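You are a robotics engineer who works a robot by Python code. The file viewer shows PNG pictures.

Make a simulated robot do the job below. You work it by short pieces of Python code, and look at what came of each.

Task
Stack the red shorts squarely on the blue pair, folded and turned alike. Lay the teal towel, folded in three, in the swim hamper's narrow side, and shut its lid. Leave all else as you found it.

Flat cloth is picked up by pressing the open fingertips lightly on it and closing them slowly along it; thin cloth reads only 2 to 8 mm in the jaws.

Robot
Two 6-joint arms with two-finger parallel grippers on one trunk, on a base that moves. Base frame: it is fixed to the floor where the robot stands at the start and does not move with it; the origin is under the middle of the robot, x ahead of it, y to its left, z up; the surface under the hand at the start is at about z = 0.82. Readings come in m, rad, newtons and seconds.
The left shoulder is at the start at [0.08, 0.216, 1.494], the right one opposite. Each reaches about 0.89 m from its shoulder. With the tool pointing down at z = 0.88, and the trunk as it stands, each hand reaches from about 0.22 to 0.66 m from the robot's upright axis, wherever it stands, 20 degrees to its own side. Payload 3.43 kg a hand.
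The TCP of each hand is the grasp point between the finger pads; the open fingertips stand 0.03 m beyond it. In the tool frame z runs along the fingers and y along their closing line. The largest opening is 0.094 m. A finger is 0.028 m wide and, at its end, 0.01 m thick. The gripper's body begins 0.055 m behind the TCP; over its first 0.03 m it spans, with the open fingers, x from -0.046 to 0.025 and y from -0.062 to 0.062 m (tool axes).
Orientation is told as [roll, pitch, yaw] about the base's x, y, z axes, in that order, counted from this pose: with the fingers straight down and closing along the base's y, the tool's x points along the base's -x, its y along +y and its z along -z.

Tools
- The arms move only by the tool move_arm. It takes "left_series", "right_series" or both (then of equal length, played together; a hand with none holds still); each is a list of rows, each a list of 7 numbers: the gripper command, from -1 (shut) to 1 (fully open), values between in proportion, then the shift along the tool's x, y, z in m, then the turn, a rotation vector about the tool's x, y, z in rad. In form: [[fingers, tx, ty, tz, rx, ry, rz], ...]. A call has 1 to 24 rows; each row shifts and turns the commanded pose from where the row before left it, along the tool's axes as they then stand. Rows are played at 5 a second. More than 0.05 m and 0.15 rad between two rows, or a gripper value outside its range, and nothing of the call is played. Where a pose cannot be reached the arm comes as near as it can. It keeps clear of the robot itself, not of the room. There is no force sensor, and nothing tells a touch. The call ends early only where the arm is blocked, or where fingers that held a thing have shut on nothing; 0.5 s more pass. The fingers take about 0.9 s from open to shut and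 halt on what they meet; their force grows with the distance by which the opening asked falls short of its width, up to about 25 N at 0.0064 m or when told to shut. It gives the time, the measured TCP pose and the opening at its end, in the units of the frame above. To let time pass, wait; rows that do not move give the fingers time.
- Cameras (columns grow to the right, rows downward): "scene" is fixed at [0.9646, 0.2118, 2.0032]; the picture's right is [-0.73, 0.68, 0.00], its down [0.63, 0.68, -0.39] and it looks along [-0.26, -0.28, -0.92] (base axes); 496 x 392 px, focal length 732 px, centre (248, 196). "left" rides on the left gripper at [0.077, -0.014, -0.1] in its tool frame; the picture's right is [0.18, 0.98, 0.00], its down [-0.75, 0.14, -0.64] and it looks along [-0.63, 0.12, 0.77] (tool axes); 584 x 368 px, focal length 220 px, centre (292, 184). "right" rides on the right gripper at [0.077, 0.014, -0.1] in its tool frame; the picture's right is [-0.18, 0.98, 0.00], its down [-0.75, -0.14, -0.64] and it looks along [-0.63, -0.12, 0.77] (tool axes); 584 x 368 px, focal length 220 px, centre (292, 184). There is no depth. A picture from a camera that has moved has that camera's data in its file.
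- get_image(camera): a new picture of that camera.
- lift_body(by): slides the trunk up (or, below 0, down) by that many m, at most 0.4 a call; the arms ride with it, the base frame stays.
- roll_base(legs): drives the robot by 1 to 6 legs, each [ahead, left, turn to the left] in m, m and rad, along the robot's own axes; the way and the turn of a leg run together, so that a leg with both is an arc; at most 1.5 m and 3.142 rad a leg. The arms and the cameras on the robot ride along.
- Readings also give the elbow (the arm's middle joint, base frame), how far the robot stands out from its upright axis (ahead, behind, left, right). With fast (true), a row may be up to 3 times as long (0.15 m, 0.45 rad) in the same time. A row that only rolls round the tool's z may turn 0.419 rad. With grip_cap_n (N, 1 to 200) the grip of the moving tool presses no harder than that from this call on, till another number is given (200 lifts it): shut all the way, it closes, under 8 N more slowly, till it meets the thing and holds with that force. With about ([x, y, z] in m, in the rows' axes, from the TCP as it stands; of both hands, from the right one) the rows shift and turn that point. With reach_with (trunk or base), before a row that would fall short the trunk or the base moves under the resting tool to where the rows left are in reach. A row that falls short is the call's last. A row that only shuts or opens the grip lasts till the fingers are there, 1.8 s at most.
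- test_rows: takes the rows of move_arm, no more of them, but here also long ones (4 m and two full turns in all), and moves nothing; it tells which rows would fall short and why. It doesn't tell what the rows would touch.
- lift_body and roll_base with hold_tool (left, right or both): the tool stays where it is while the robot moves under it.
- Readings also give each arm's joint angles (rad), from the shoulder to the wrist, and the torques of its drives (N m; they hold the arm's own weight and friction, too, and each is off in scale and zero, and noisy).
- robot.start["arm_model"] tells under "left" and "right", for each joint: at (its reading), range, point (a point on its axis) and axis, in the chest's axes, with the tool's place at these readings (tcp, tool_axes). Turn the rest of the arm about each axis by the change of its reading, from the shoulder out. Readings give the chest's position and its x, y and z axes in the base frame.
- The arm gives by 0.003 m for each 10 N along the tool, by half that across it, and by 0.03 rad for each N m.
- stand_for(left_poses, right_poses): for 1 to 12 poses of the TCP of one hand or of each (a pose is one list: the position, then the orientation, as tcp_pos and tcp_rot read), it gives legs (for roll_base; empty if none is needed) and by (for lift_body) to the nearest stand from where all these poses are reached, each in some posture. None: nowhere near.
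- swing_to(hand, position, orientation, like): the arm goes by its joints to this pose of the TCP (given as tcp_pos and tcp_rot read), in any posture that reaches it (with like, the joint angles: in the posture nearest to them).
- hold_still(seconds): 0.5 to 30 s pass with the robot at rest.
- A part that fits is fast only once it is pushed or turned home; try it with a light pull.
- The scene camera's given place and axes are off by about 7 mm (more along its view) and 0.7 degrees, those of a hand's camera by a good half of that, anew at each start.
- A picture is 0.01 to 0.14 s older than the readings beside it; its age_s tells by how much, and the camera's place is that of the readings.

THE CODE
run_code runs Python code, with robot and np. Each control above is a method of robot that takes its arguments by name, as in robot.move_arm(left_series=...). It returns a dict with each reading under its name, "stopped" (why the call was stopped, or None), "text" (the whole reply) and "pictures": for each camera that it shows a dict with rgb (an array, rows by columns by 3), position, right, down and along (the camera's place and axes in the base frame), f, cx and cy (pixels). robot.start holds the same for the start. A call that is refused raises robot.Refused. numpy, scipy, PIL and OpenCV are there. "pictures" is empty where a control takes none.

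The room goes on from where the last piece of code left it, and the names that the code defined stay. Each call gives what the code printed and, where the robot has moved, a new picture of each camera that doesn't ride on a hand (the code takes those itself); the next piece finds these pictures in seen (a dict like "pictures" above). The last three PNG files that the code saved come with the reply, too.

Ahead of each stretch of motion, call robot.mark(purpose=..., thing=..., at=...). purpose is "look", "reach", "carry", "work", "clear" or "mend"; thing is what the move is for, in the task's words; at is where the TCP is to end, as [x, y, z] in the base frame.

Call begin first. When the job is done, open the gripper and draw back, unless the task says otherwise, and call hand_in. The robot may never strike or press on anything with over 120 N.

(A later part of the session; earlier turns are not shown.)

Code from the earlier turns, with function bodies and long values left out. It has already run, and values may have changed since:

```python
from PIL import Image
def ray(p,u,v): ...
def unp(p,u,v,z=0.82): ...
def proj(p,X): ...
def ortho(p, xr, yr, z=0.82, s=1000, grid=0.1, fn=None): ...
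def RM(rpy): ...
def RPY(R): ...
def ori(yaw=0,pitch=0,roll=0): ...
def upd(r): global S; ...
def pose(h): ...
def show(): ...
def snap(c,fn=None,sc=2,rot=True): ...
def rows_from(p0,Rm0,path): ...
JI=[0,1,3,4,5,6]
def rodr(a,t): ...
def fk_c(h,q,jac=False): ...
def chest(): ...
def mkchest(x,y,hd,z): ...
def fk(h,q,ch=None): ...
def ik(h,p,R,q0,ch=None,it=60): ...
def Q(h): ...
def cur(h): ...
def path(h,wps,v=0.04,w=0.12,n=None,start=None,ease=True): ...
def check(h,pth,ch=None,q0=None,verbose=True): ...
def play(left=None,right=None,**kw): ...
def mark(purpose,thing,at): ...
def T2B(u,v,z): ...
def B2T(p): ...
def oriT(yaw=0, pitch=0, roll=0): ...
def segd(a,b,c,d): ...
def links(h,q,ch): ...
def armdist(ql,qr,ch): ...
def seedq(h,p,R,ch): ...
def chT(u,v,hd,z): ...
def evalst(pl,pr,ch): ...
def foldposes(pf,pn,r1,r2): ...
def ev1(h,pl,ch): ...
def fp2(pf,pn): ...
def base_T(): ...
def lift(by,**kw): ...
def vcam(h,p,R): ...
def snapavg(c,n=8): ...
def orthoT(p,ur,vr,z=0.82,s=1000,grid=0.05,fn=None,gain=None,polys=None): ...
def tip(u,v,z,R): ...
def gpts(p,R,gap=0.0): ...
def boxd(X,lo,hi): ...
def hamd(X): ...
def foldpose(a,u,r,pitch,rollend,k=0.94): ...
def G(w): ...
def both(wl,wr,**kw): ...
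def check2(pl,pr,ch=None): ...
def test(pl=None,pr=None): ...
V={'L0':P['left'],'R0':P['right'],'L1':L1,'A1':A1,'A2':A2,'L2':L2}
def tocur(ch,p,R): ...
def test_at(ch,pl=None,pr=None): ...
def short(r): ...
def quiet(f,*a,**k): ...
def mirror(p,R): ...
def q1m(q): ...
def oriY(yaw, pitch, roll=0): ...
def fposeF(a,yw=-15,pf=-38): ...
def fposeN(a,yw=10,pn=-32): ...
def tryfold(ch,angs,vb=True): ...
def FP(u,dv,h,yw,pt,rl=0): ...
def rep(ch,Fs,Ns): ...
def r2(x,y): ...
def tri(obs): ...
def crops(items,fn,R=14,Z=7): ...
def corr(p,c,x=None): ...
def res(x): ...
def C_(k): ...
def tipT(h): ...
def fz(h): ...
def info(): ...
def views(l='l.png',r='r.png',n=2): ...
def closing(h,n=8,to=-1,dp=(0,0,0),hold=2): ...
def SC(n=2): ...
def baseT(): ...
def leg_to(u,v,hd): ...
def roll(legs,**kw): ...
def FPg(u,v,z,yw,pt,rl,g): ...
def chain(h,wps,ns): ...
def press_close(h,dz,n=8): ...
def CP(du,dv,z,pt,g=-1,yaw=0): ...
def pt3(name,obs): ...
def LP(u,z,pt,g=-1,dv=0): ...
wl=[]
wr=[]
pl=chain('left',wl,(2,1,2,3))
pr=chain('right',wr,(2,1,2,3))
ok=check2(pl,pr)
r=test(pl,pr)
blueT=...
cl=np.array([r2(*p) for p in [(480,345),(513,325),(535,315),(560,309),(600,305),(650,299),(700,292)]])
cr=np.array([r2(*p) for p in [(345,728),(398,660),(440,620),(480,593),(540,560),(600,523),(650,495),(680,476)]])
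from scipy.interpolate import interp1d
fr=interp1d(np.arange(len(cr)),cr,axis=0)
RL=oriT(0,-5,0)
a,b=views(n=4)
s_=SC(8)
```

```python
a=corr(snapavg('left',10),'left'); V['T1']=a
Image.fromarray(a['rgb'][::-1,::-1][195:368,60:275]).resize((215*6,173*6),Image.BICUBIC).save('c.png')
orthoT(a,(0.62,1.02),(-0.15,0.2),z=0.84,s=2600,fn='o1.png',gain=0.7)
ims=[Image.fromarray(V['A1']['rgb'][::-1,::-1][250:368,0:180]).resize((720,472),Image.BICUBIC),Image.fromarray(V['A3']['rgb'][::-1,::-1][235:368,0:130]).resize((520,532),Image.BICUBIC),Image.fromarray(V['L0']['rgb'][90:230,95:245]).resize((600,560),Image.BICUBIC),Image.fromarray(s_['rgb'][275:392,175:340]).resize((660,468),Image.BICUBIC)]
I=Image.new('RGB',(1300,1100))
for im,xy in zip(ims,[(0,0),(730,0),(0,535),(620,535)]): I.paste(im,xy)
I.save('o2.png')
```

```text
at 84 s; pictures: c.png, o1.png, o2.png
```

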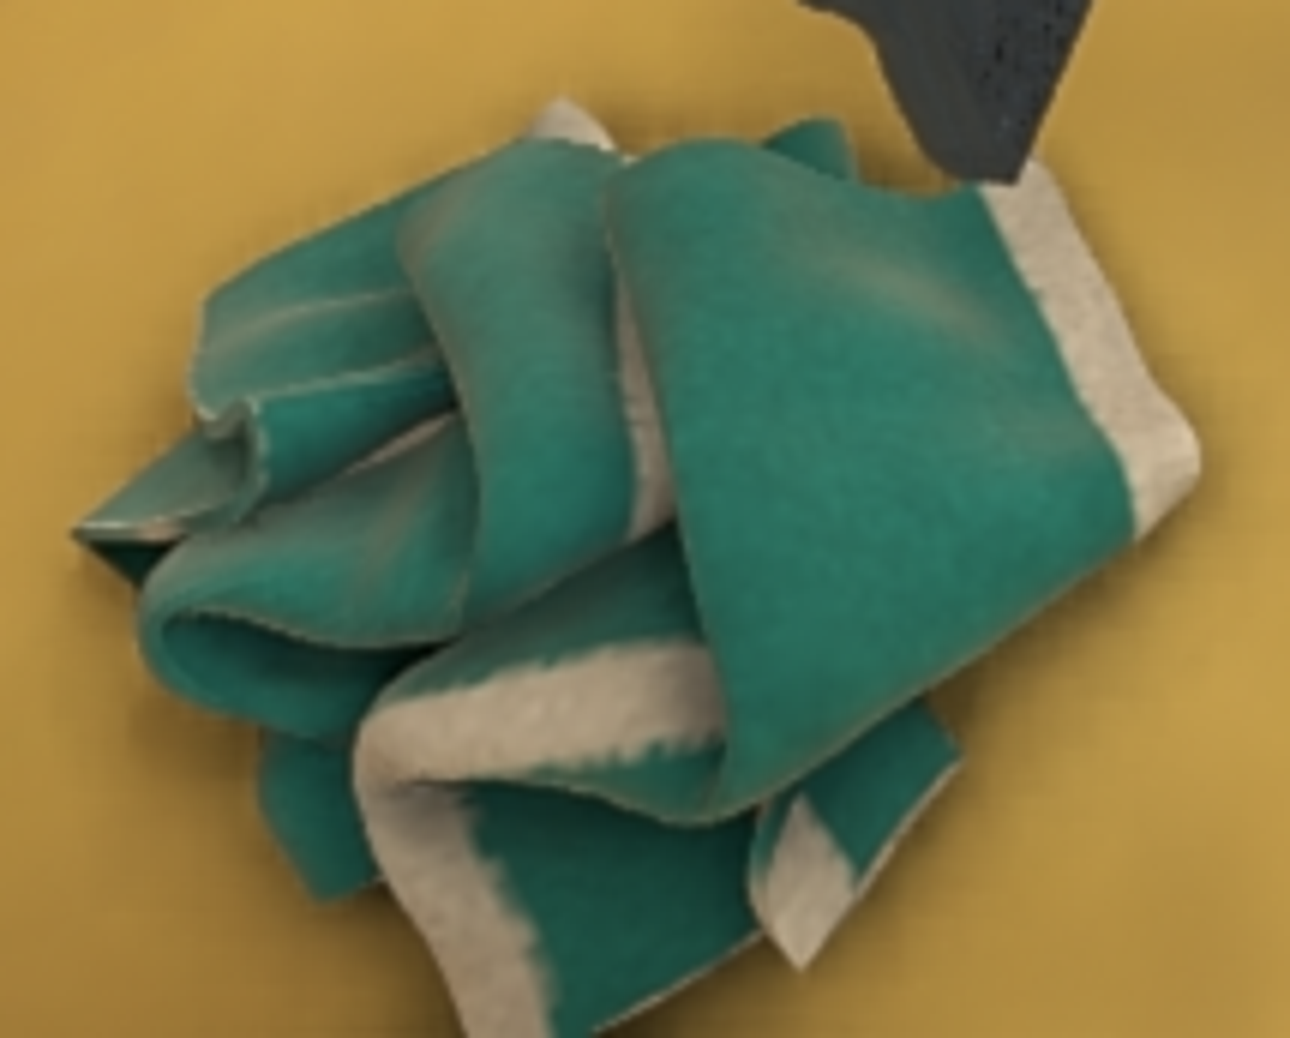

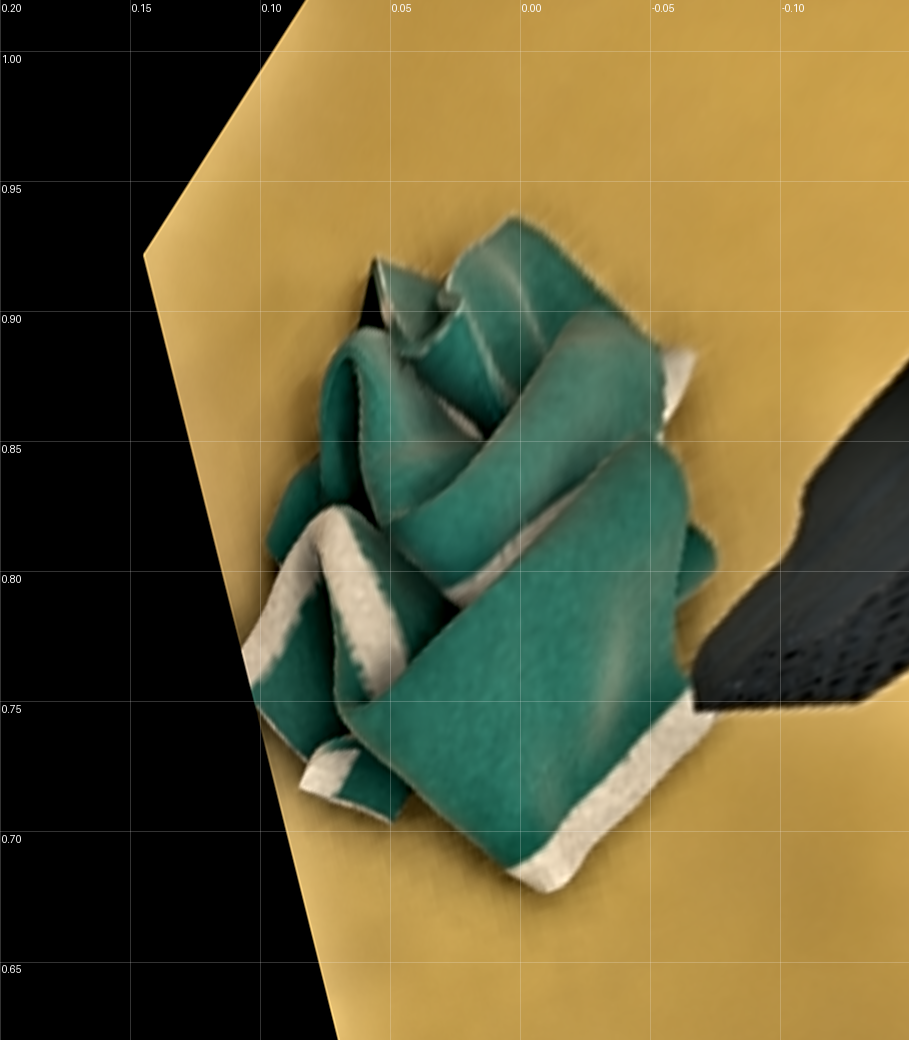

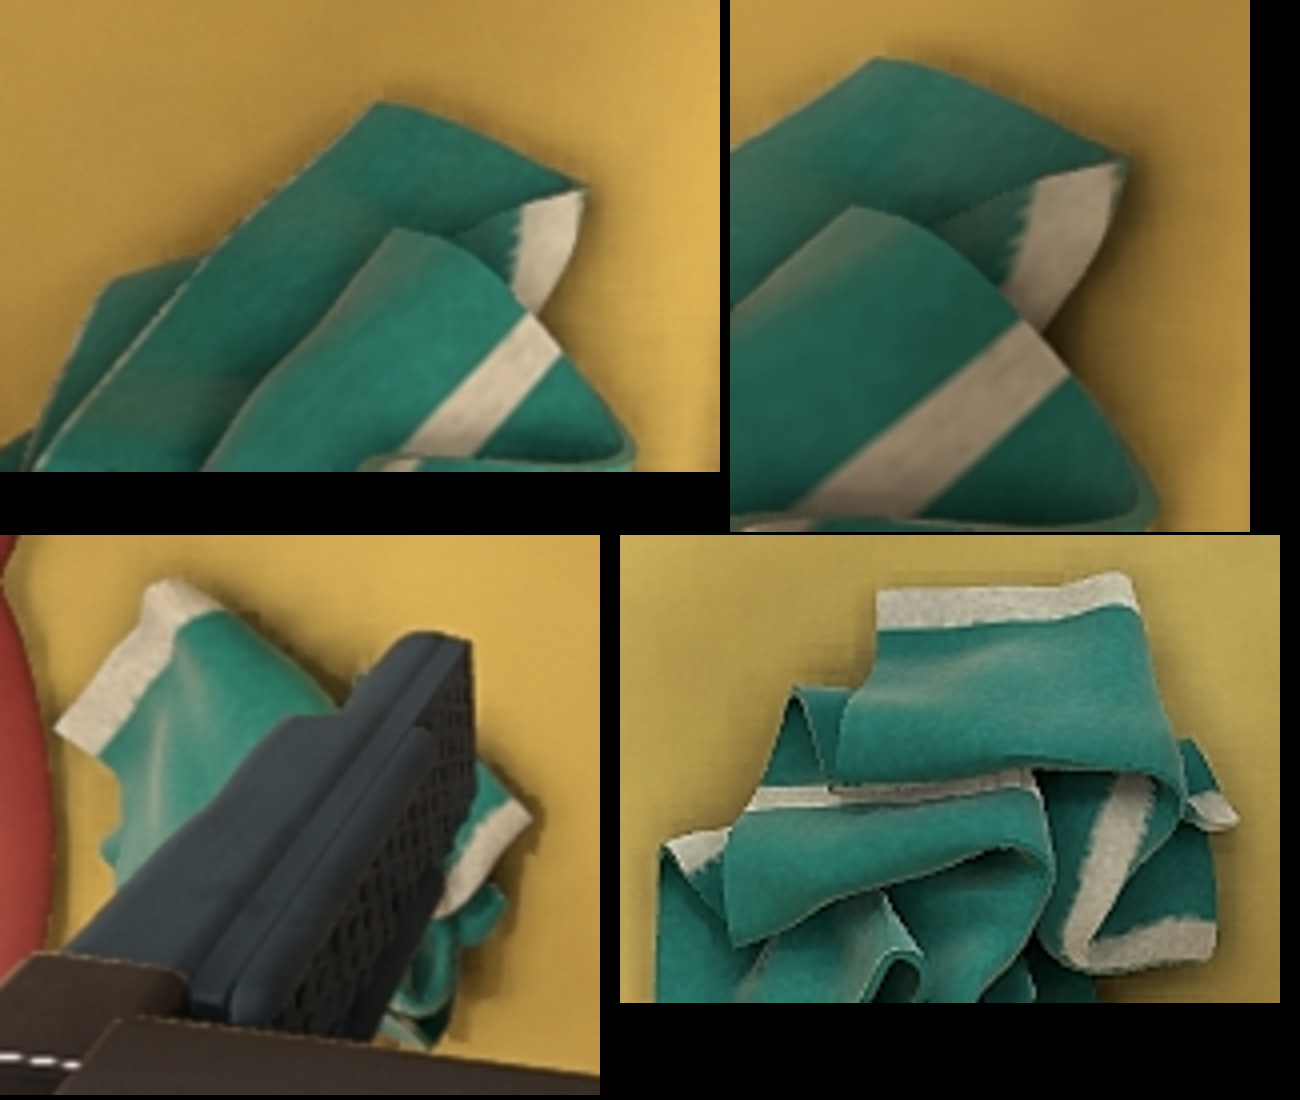

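```python
c1=np.array([0.754,-0.087]); e1=np.array([-0.73,0.68]); n1=np.array([0.68,0.73])
g1=c1+0.02*e1+0.016*n1; print(g1)
RG=oriY(-43,0)
wr=[(tip(*g1,1.0,RG),RG,G(0.044))]
RS=oriY(-50,-55)
wl=[(T2B(0.56,0.12,1.14),RS,1)]
pl,pr=both(wl,wr)
ok=check2(pl,pr); r=test(pl,pr)
c,C=chest(); ch2=(c-[0,0,0.14],C)
print(ik('right',tip(*g1,0.822,RG),RG,Q('right'),ch2))
if ok and 'short' not in r['text']:
    mark('reach','teal towel',tip(*g1,0.823,RG))
    play(pl,pr); lift(-0.14); show(); info(); a,b=views()
    orthoT(b,(0.62,0.95),(-0.18,0.15),z=0.824,s=2600,fn='o1.png',gain=0.5)
```

```text
[ 0.75028 -0.06172]
left n 11 min margin (np.float64(0.12), 0) bad [] qend [ 0.59 -0.14  0.    2.22  0.99 -1.79 -1.11]
right n 11 min margin (np.float64(0.13), 0) bad [] qend [-0.48  0.73  0.    0.9   0.   -1.63  1.25]
arm dist 0.087 hamper 0.481
every row is in reach
(array([-0.47657928,  0.75334266,  0.        ,  0.7318098 ,  0.00167674,
       -1.48441052,  1.25333032]), np.float64(2.114994636820149e-07), np.float64(0.5227194835281781))
left err mm [-0.3 -2.3  0. ] deg [-0.  -0.2  0.2] gap 0.0934
right err mm [-0.6 -2.   0. ] deg [ 0.1 -0.1  0.2] gap 0.0455
chest [0.1569, -0.1254, 1.3596] None
left [0.5524 0.1495 1.0008] [  0.2 -55.1 -46.7] gap 0.0934 q [ 0.6  -0.14  0.    2.22  0.99 -1.79 -1.1 ] elb [0.207, 0.086, 0.9959]
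right [ 0.7524 -0.0217  0.8903] [  0.2   0.  -39.7] gap 0.0455 q [-0.48  0.72  0.    0.91  0.   -1.63  1.25] elb [0.481, -0.192, 1.113]
t 89.4 base [0.1577, -0.1244, 0.079] chest [0.1569, -0.1254, 1.3596] stopped None
left tip [0.5758 0.0997 0.9836] gap 0.0934 tq [0.29, 7.0, -0.35, 6.81, 0.93, 0.24, -0.22]
right tip [ 0.7501 -0.0636  0.8603] gap 0.0455 tq [-1.02, 21.08, 0.23, 7.44, 0.1, 0.04, 0.18]
at 89 s; pictures: scene, l.png, r.png, o1.png
```

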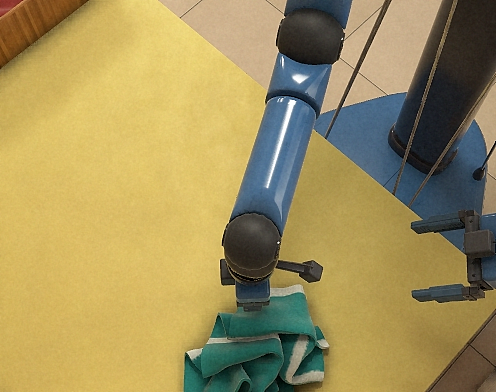

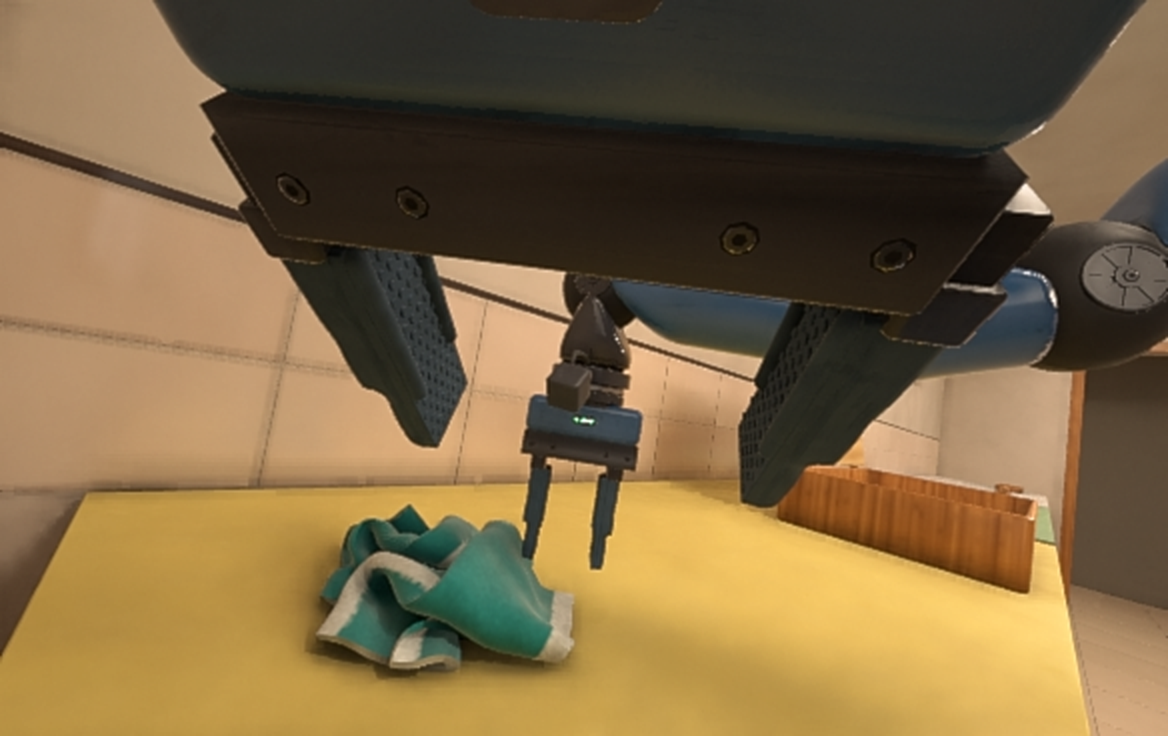

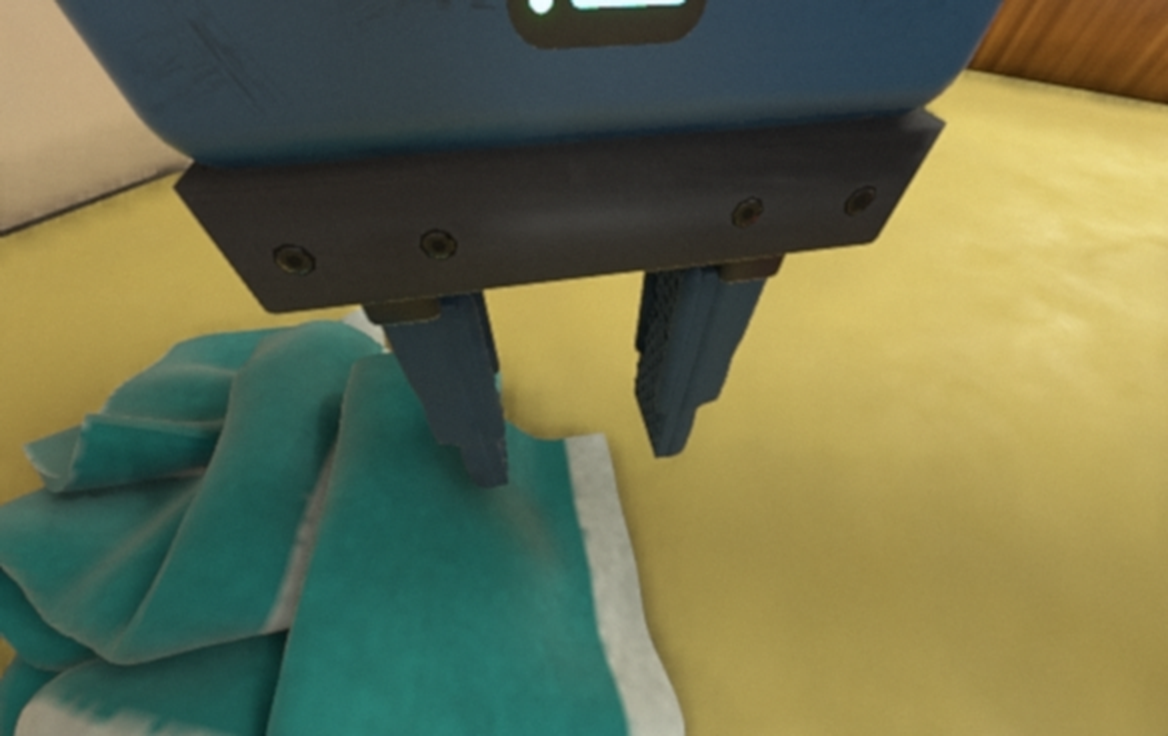

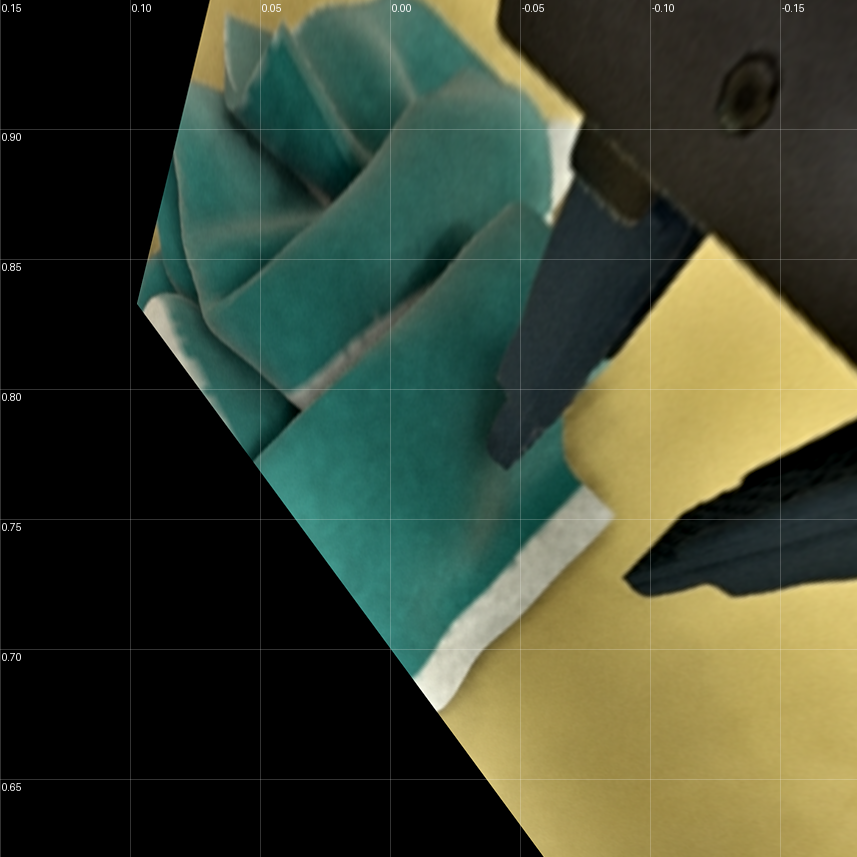

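```python
c1=np.array([0.752,-0.085]); g1=c1+0.018*e1+0.016*n1
pr=path('right',[(tip(*g1,0.835,RG),RG,None),(tip(*g1,0.8205,RG),RG,None)],v=0.013)
mark('reach','teal towel',pr[-1][0])
play(right=pr); info(); a,b=views()
```

```text
right err mm [0.9 1.2 6.8] deg [ 0.6 -0.7  0.2] gap 0.0432
left tip [0.5743 0.0994 0.9837] gap 0.0934 tq [0.29, 7.82, -0.6, 6.76, 1.01, 0.11, -0.21]
right tip [ 0.7511 -0.0596  0.8273] gap 0.0432 tq [-0.95, 14.22, 0.26, 3.21, -0.14, -0.27, 0.16]
at 91 s; pictures: scene, l.png, r.png
```

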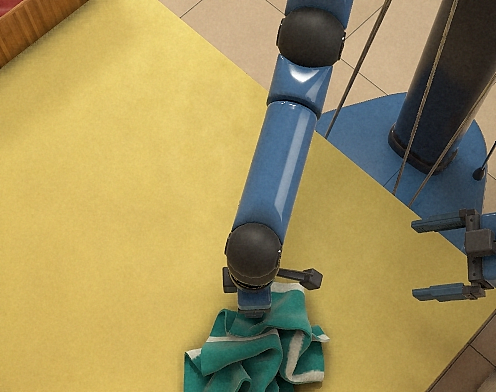

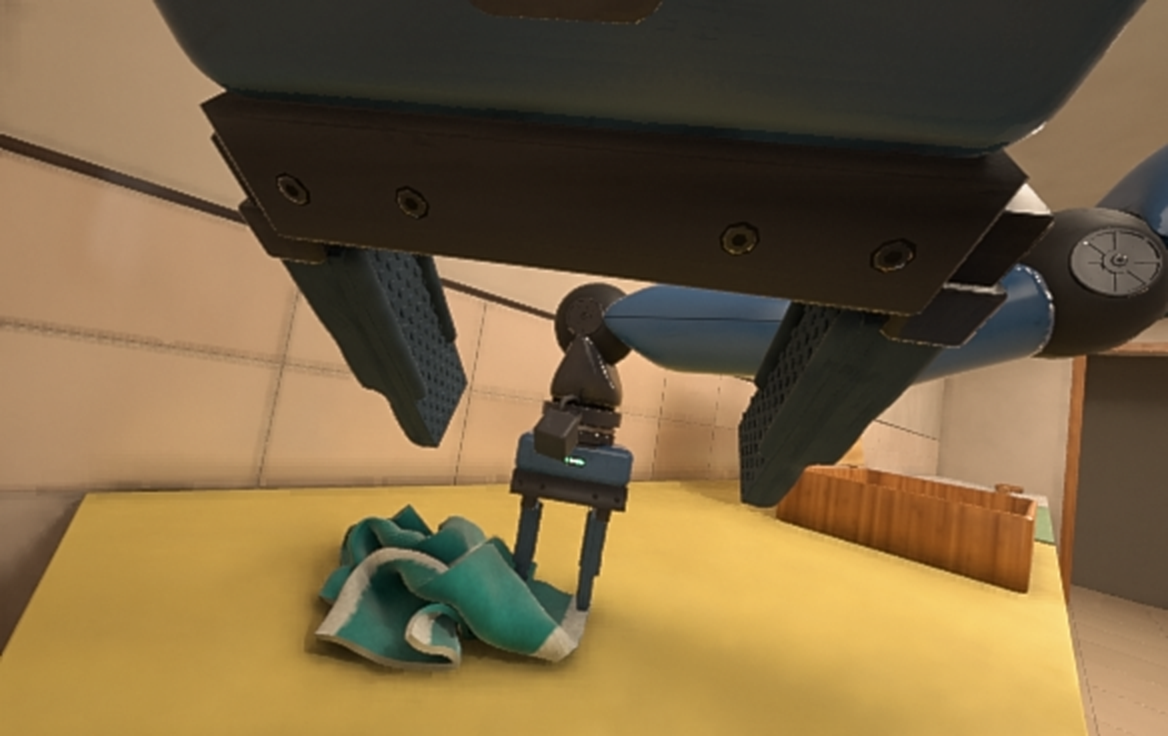

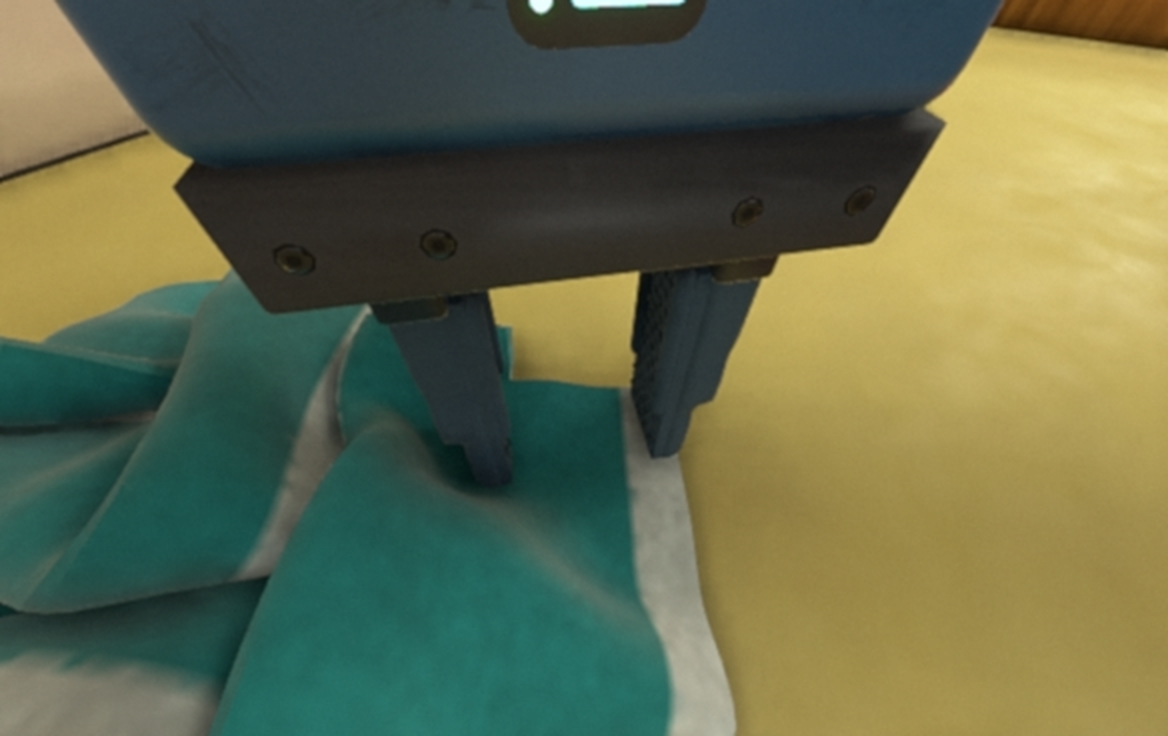

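```python
g2=g1-0.015*n1
pr=chain('right',[(tip(*g1,0.832,RG),RG,None),(tip(*g2,0.832,RG),RG,None),(tip(*g2,0.8205,RG),RG,None)],(1,1,2))
mark('mend','teal towel',pr[-1][0])
play(right=pr); info(); a,b=views()
```

```text
right err mm [0.4 0.6 6.8] deg [ 0.3 -0.5  0.2] gap 0.0429
left tip [0.5742 0.0995 0.9838] gap 0.0934 tq [0.49, 7.17, -0.43, 6.54, 0.99, 0.18, -0.19]
right tip [ 0.7402 -0.0713  0.8273] gap 0.0429 tq [-0.85, 13.8, 0.03, 4.07, 0.08, 0.14, 0.12]
at 92 s; pictures: scene, l.png, r.png
```

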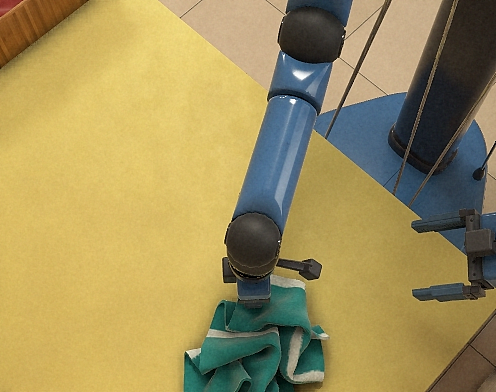

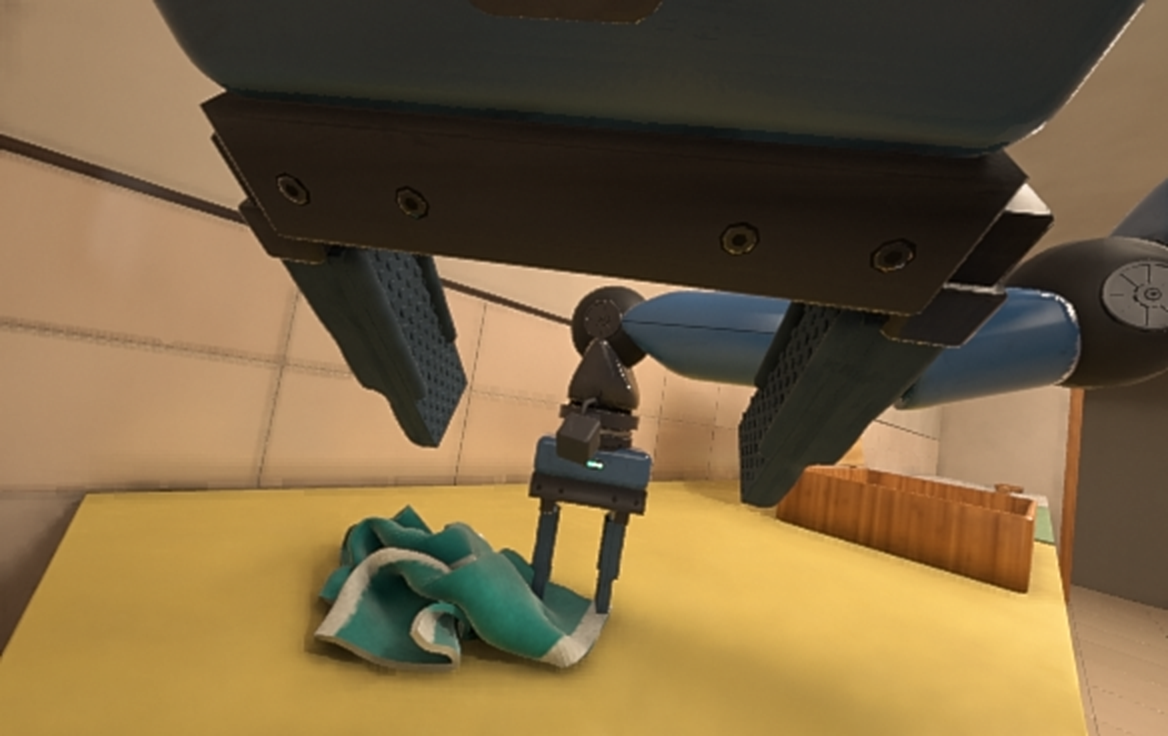

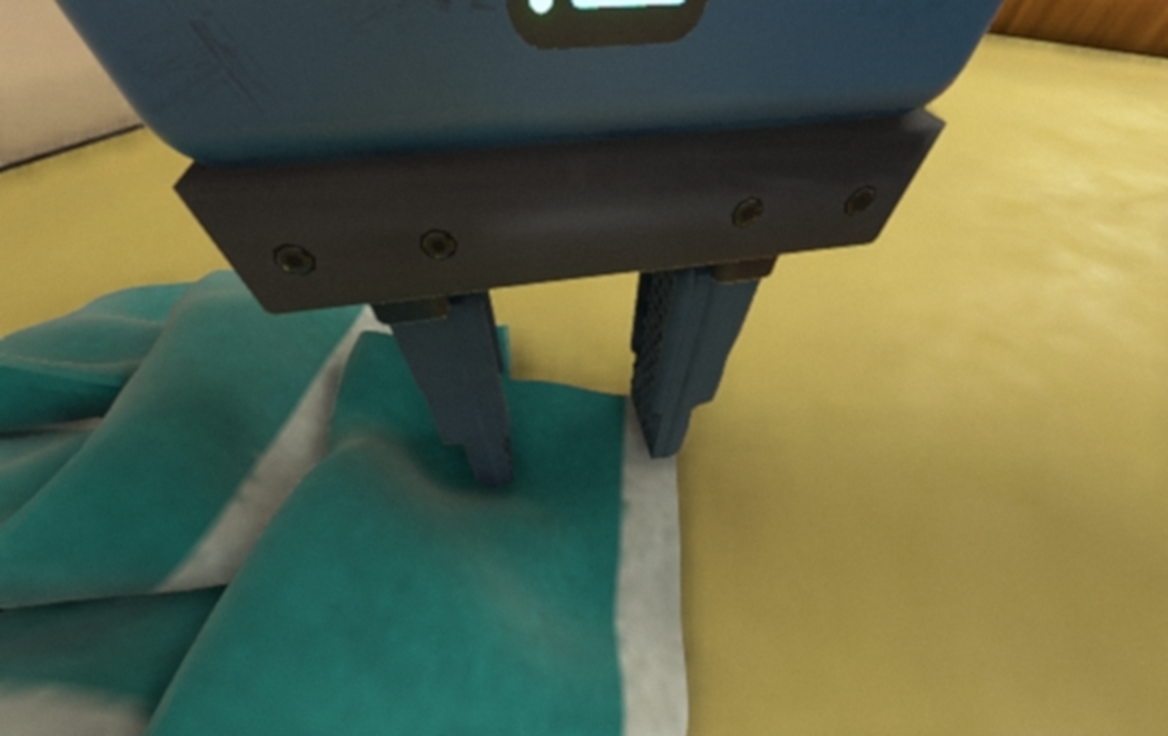

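```python
g3=g2-0.016*n1
pr=chain('right',[(tip(*g2,0.865,RG),RG,None),(tip(*g3,0.865,RG),RG,None)],(2,1))
mark('mend','teal towel',tip(*g3,0.821,RG))
play(right=pr); info(); a,b=views()
orthoT(b,(0.62,0.85),(-0.18,0.05),z=0.824,s=3000,fn='o1.png',gain=0.5,polys=[[tuple(g3+s*0.0215*n1+t*0.014*e1) for s,t in((1,1),(1,-1),(-1,-1),(-1,1))]])
```

```text
right err mm [-0.8 -0.5 -0.1] deg [-0.1  0.1  0.1] gap 0.0432
left tip [0.5759 0.0994 0.9833] gap 0.0934 tq [0.27, 7.08, -0.55, 6.75, 0.9, 0.21, -0.21]
right tip [ 0.7278 -0.0842  0.8649] gap 0.0432 tq [-1.18, 20.04, 0.15, 7.43, 0.07, 0.03, 0.14]
at 93 s; pictures: scene, l.png, r.png, o1.png
```

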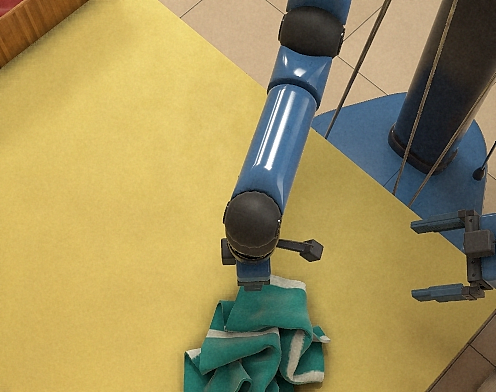

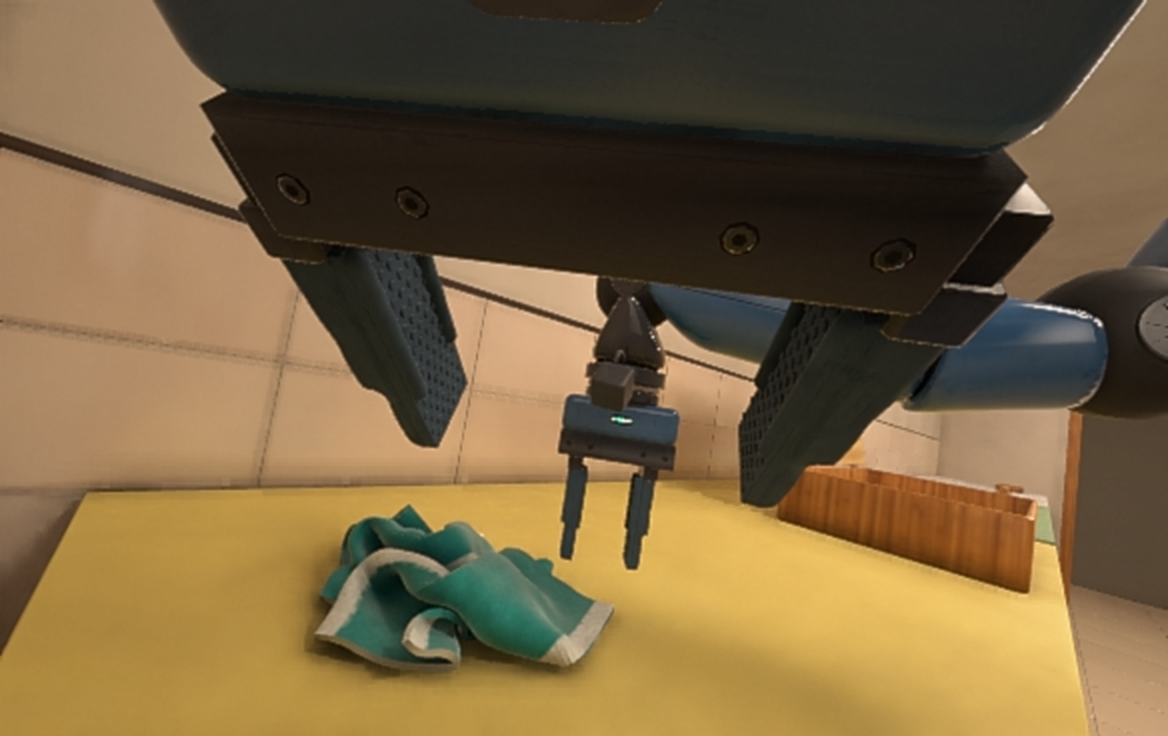

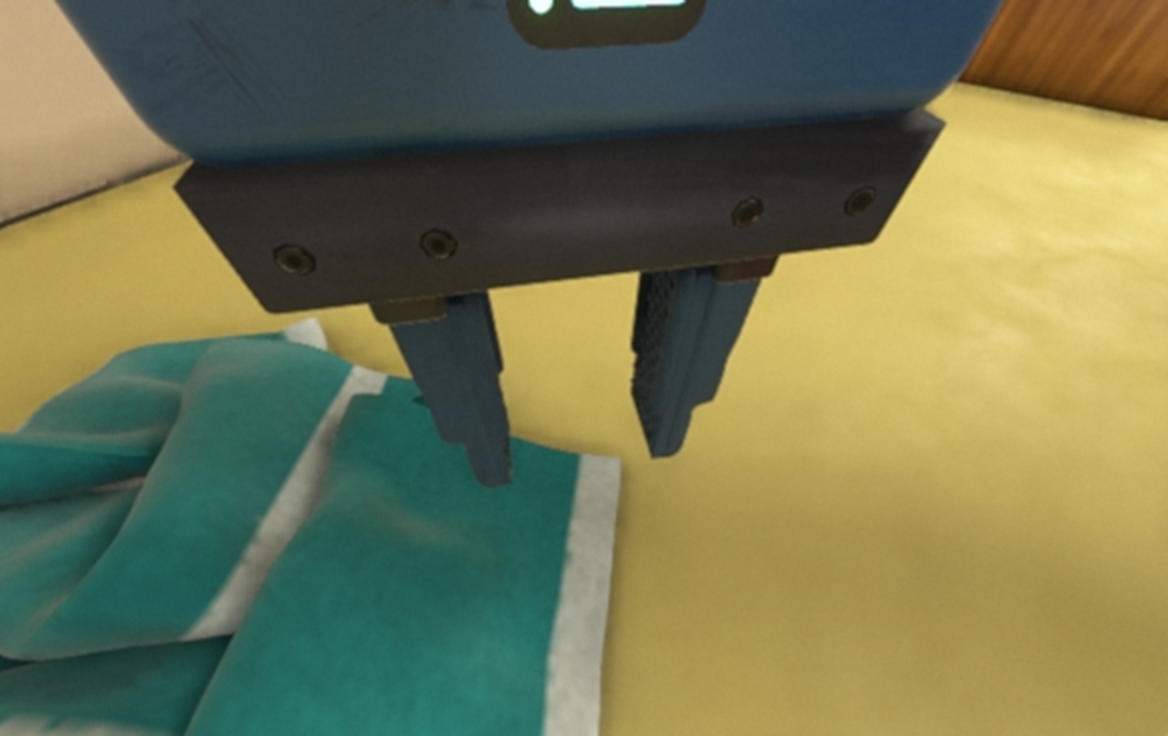

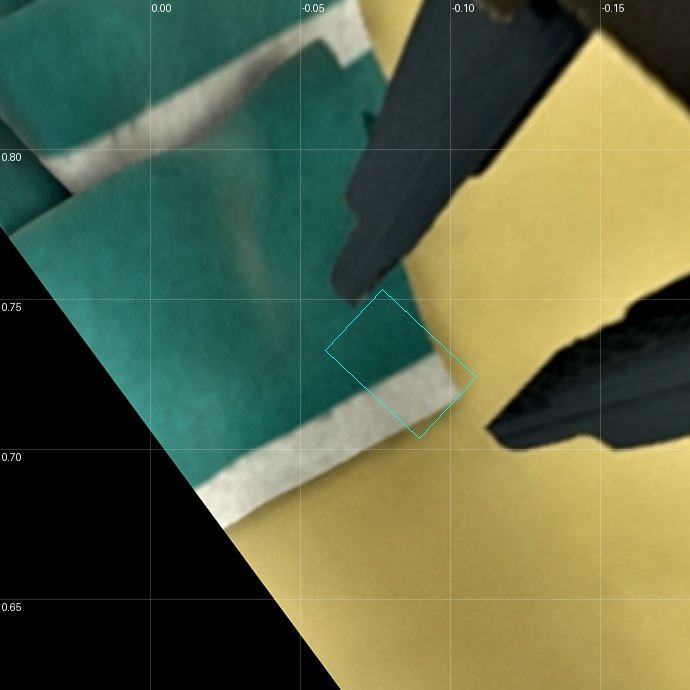

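```python
c1=np.array([0.718,-0.103]); e1=np.array([-0.5,0.866]); n1=np.array([0.866,0.5]); RG=oriY(-60,0)
g1=c1+0.019*e1+0.0125*n1
pr=chain('right',[(tip(*g1,0.84,RG),RG,None),(tip(*g1,0.8205,RG),RG,None)],(3,2))
mark('reach','teal towel',pr[-1][0])
play(right=pr); info(); a,b=views()
```

```text
right err mm [-0.4  0.4  3.1] deg [-0.1 -0.1  0.2] gap 0.0432
left tip [0.5752 0.0994 0.9835] gap 0.0934 tq [0.49, 7.26, -0.5, 6.88, 1.02, 0.22, -0.27]
right tip [ 0.719  -0.0799  0.8236] gap 0.0432 tq [-1.34, 16.06, 0.06, 6.42, 0.21, -0.02, 0.14]
at 95 s; pictures: scene, l.png, r.png
```

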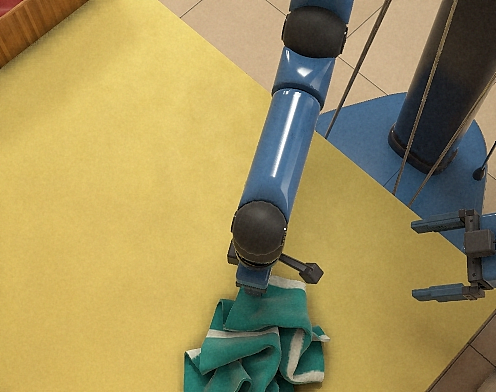

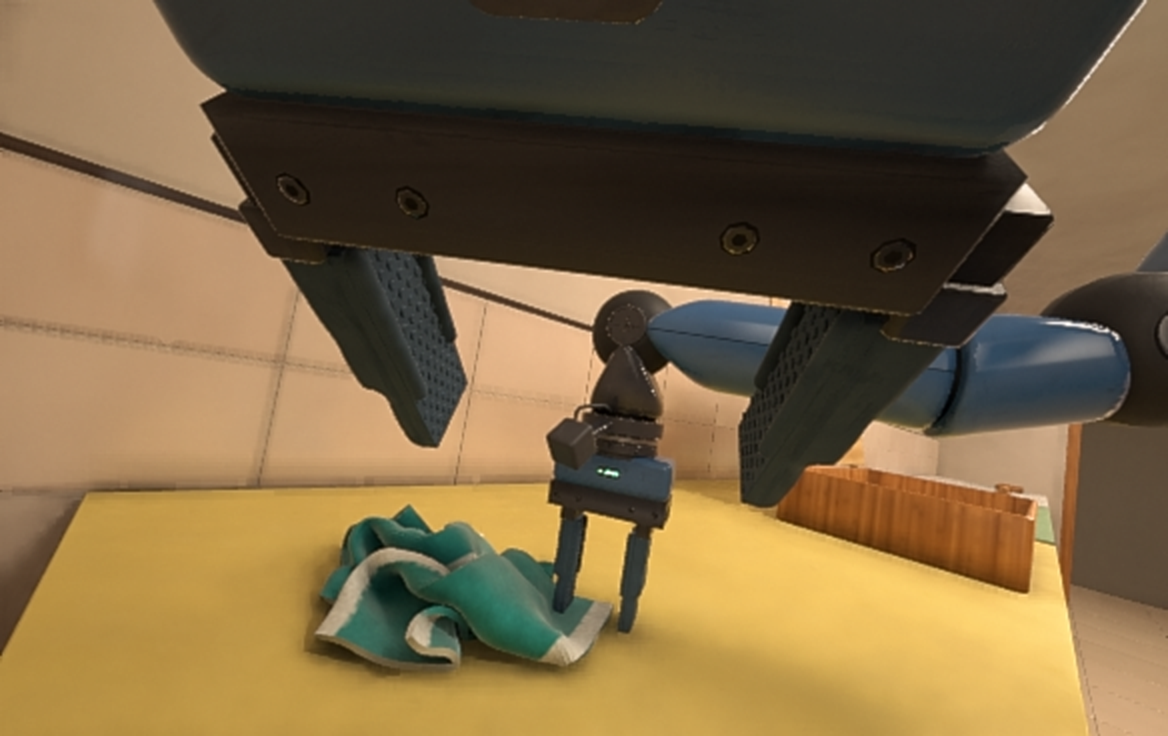

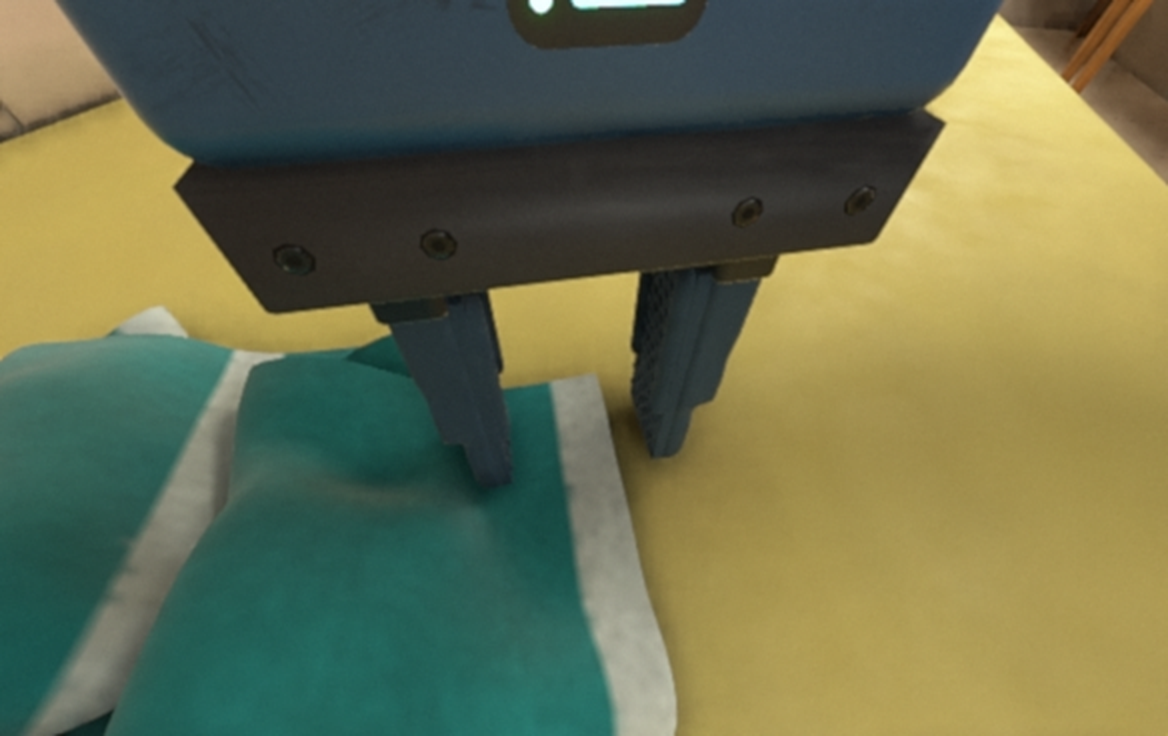

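```python
mark('reach','teal towel',cur('right')[0])
play(right=closing('right',n=6,hold=1)); info(); a,b=views()
```

```text
right err mm [0.5 1.  2.9] deg [-0.1 -0.3  0. ] gap 0.0066
left tip [0.5755 0.0997 0.9832] gap 0.0934 tq [0.55, 7.89, -0.55, 6.67, 1.01, 0.17, -0.2]
right tip [ 0.72   -0.0794  0.8234] gap 0.0066 tq [-1.1, 15.33, 0.22, 5.48, 0.1, -0.33, 0.14]
at 103 s; pictures: scene, l.png, r.png
```

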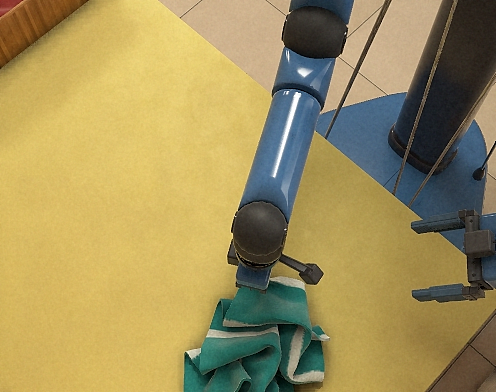

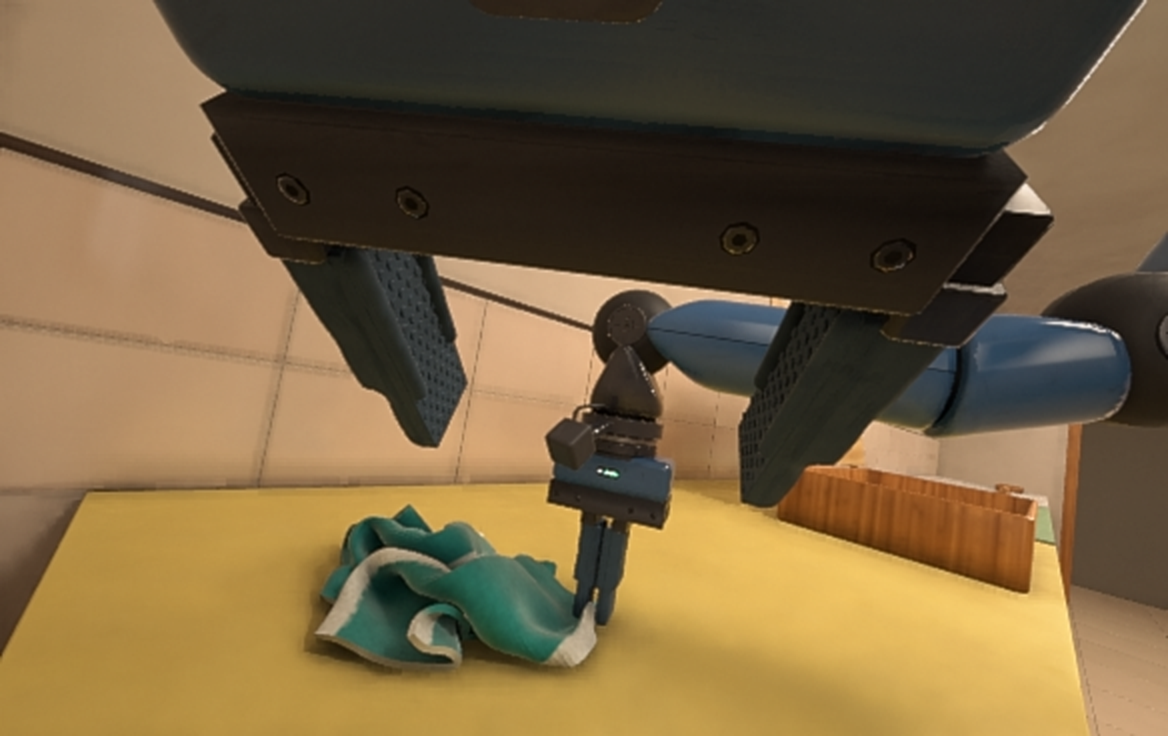

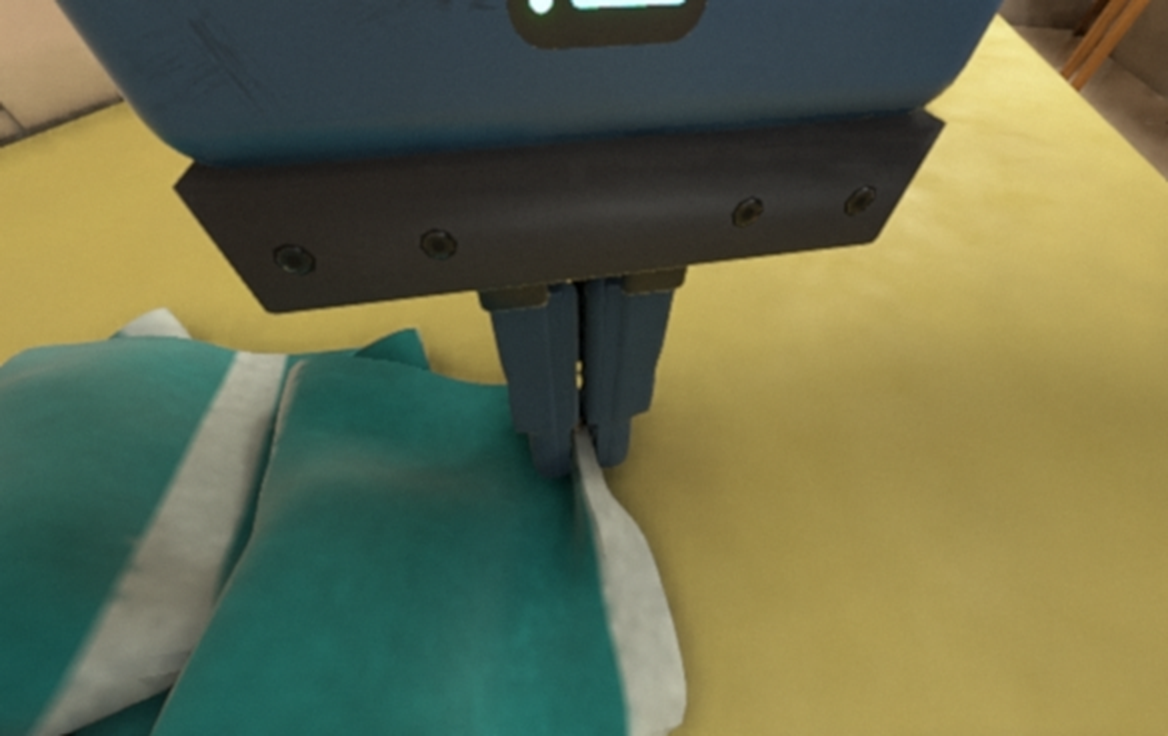

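```python
def WP(u,v,z,R,g=None): return (tip(u,v,z,R),R,g)
wr=[WP(0.73,-0.08,0.90,oriY(-55,0)),WP(0.76,-0.09,1.08,oriY(-25,-30)),WP(0.77,-0.12,1.29,oriY(0,-62))]
pr=path('right',wr,v=0.035)
ok=check2([(*cur('left'),1)],pr); r=test(None,pr)
if ok and 'short' not in r['text']:
    mark('work','teal towel',pr[-1][0]+[0,0,0.145])
    play(right=pr); lift(0.145); show(); info(); a,b=views()
```

```text
left n 1 min margin (np.float64(0.22), 0) bad [] qend [ 0.59 -0.14  0.    2.22  0.99 -1.79 -1.11]
right n 16 min margin (np.float64(0.03), 8) bad [] qend [-0.58  0.71  0.    2.11 -0.54 -1.79  0.18]
arm dist 0.169 hamper 0.55
every row is in reach
right err mm [0.4 0.7 0.7] deg [-0.1  0.3  0.1] gap 0.0063
chest [0.1572, -0.1255, 1.5045] None
left [0.5526 0.1488 1.1445] [  0.2 -55.  -46.7] gap 0.0934 q [ 0.59 -0.15  0.    2.22  0.99 -1.79 -1.11] elb [0.206, 0.086, 1.141]
right [ 0.7499 -0.0784  1.4488] [ -0.1 -61.7   3.3] gap 0.0063 q [-0.58  0.72  0.    2.11 -0.54 -1.8   0.18] elb [0.464, -0.17, 1.256]
t 108.7 base [0.1576, -0.1244, 0.079] chest [0.1572, -0.1255, 1.5045] stopped None
left tip [0.576  0.099  1.1273] gap 0.0934 tq [0.89, 8.09, -0.69, 7.19, 1.07, 0.12, -0.13]
right tip [ 0.7708 -0.1201  1.4346] gap 0.0063 tq [-1.15, 18.44, 0.15, 4.67, -0.18, 1.28, 0.08]
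at 109 s; pictures: scene, l.png, r.png
```

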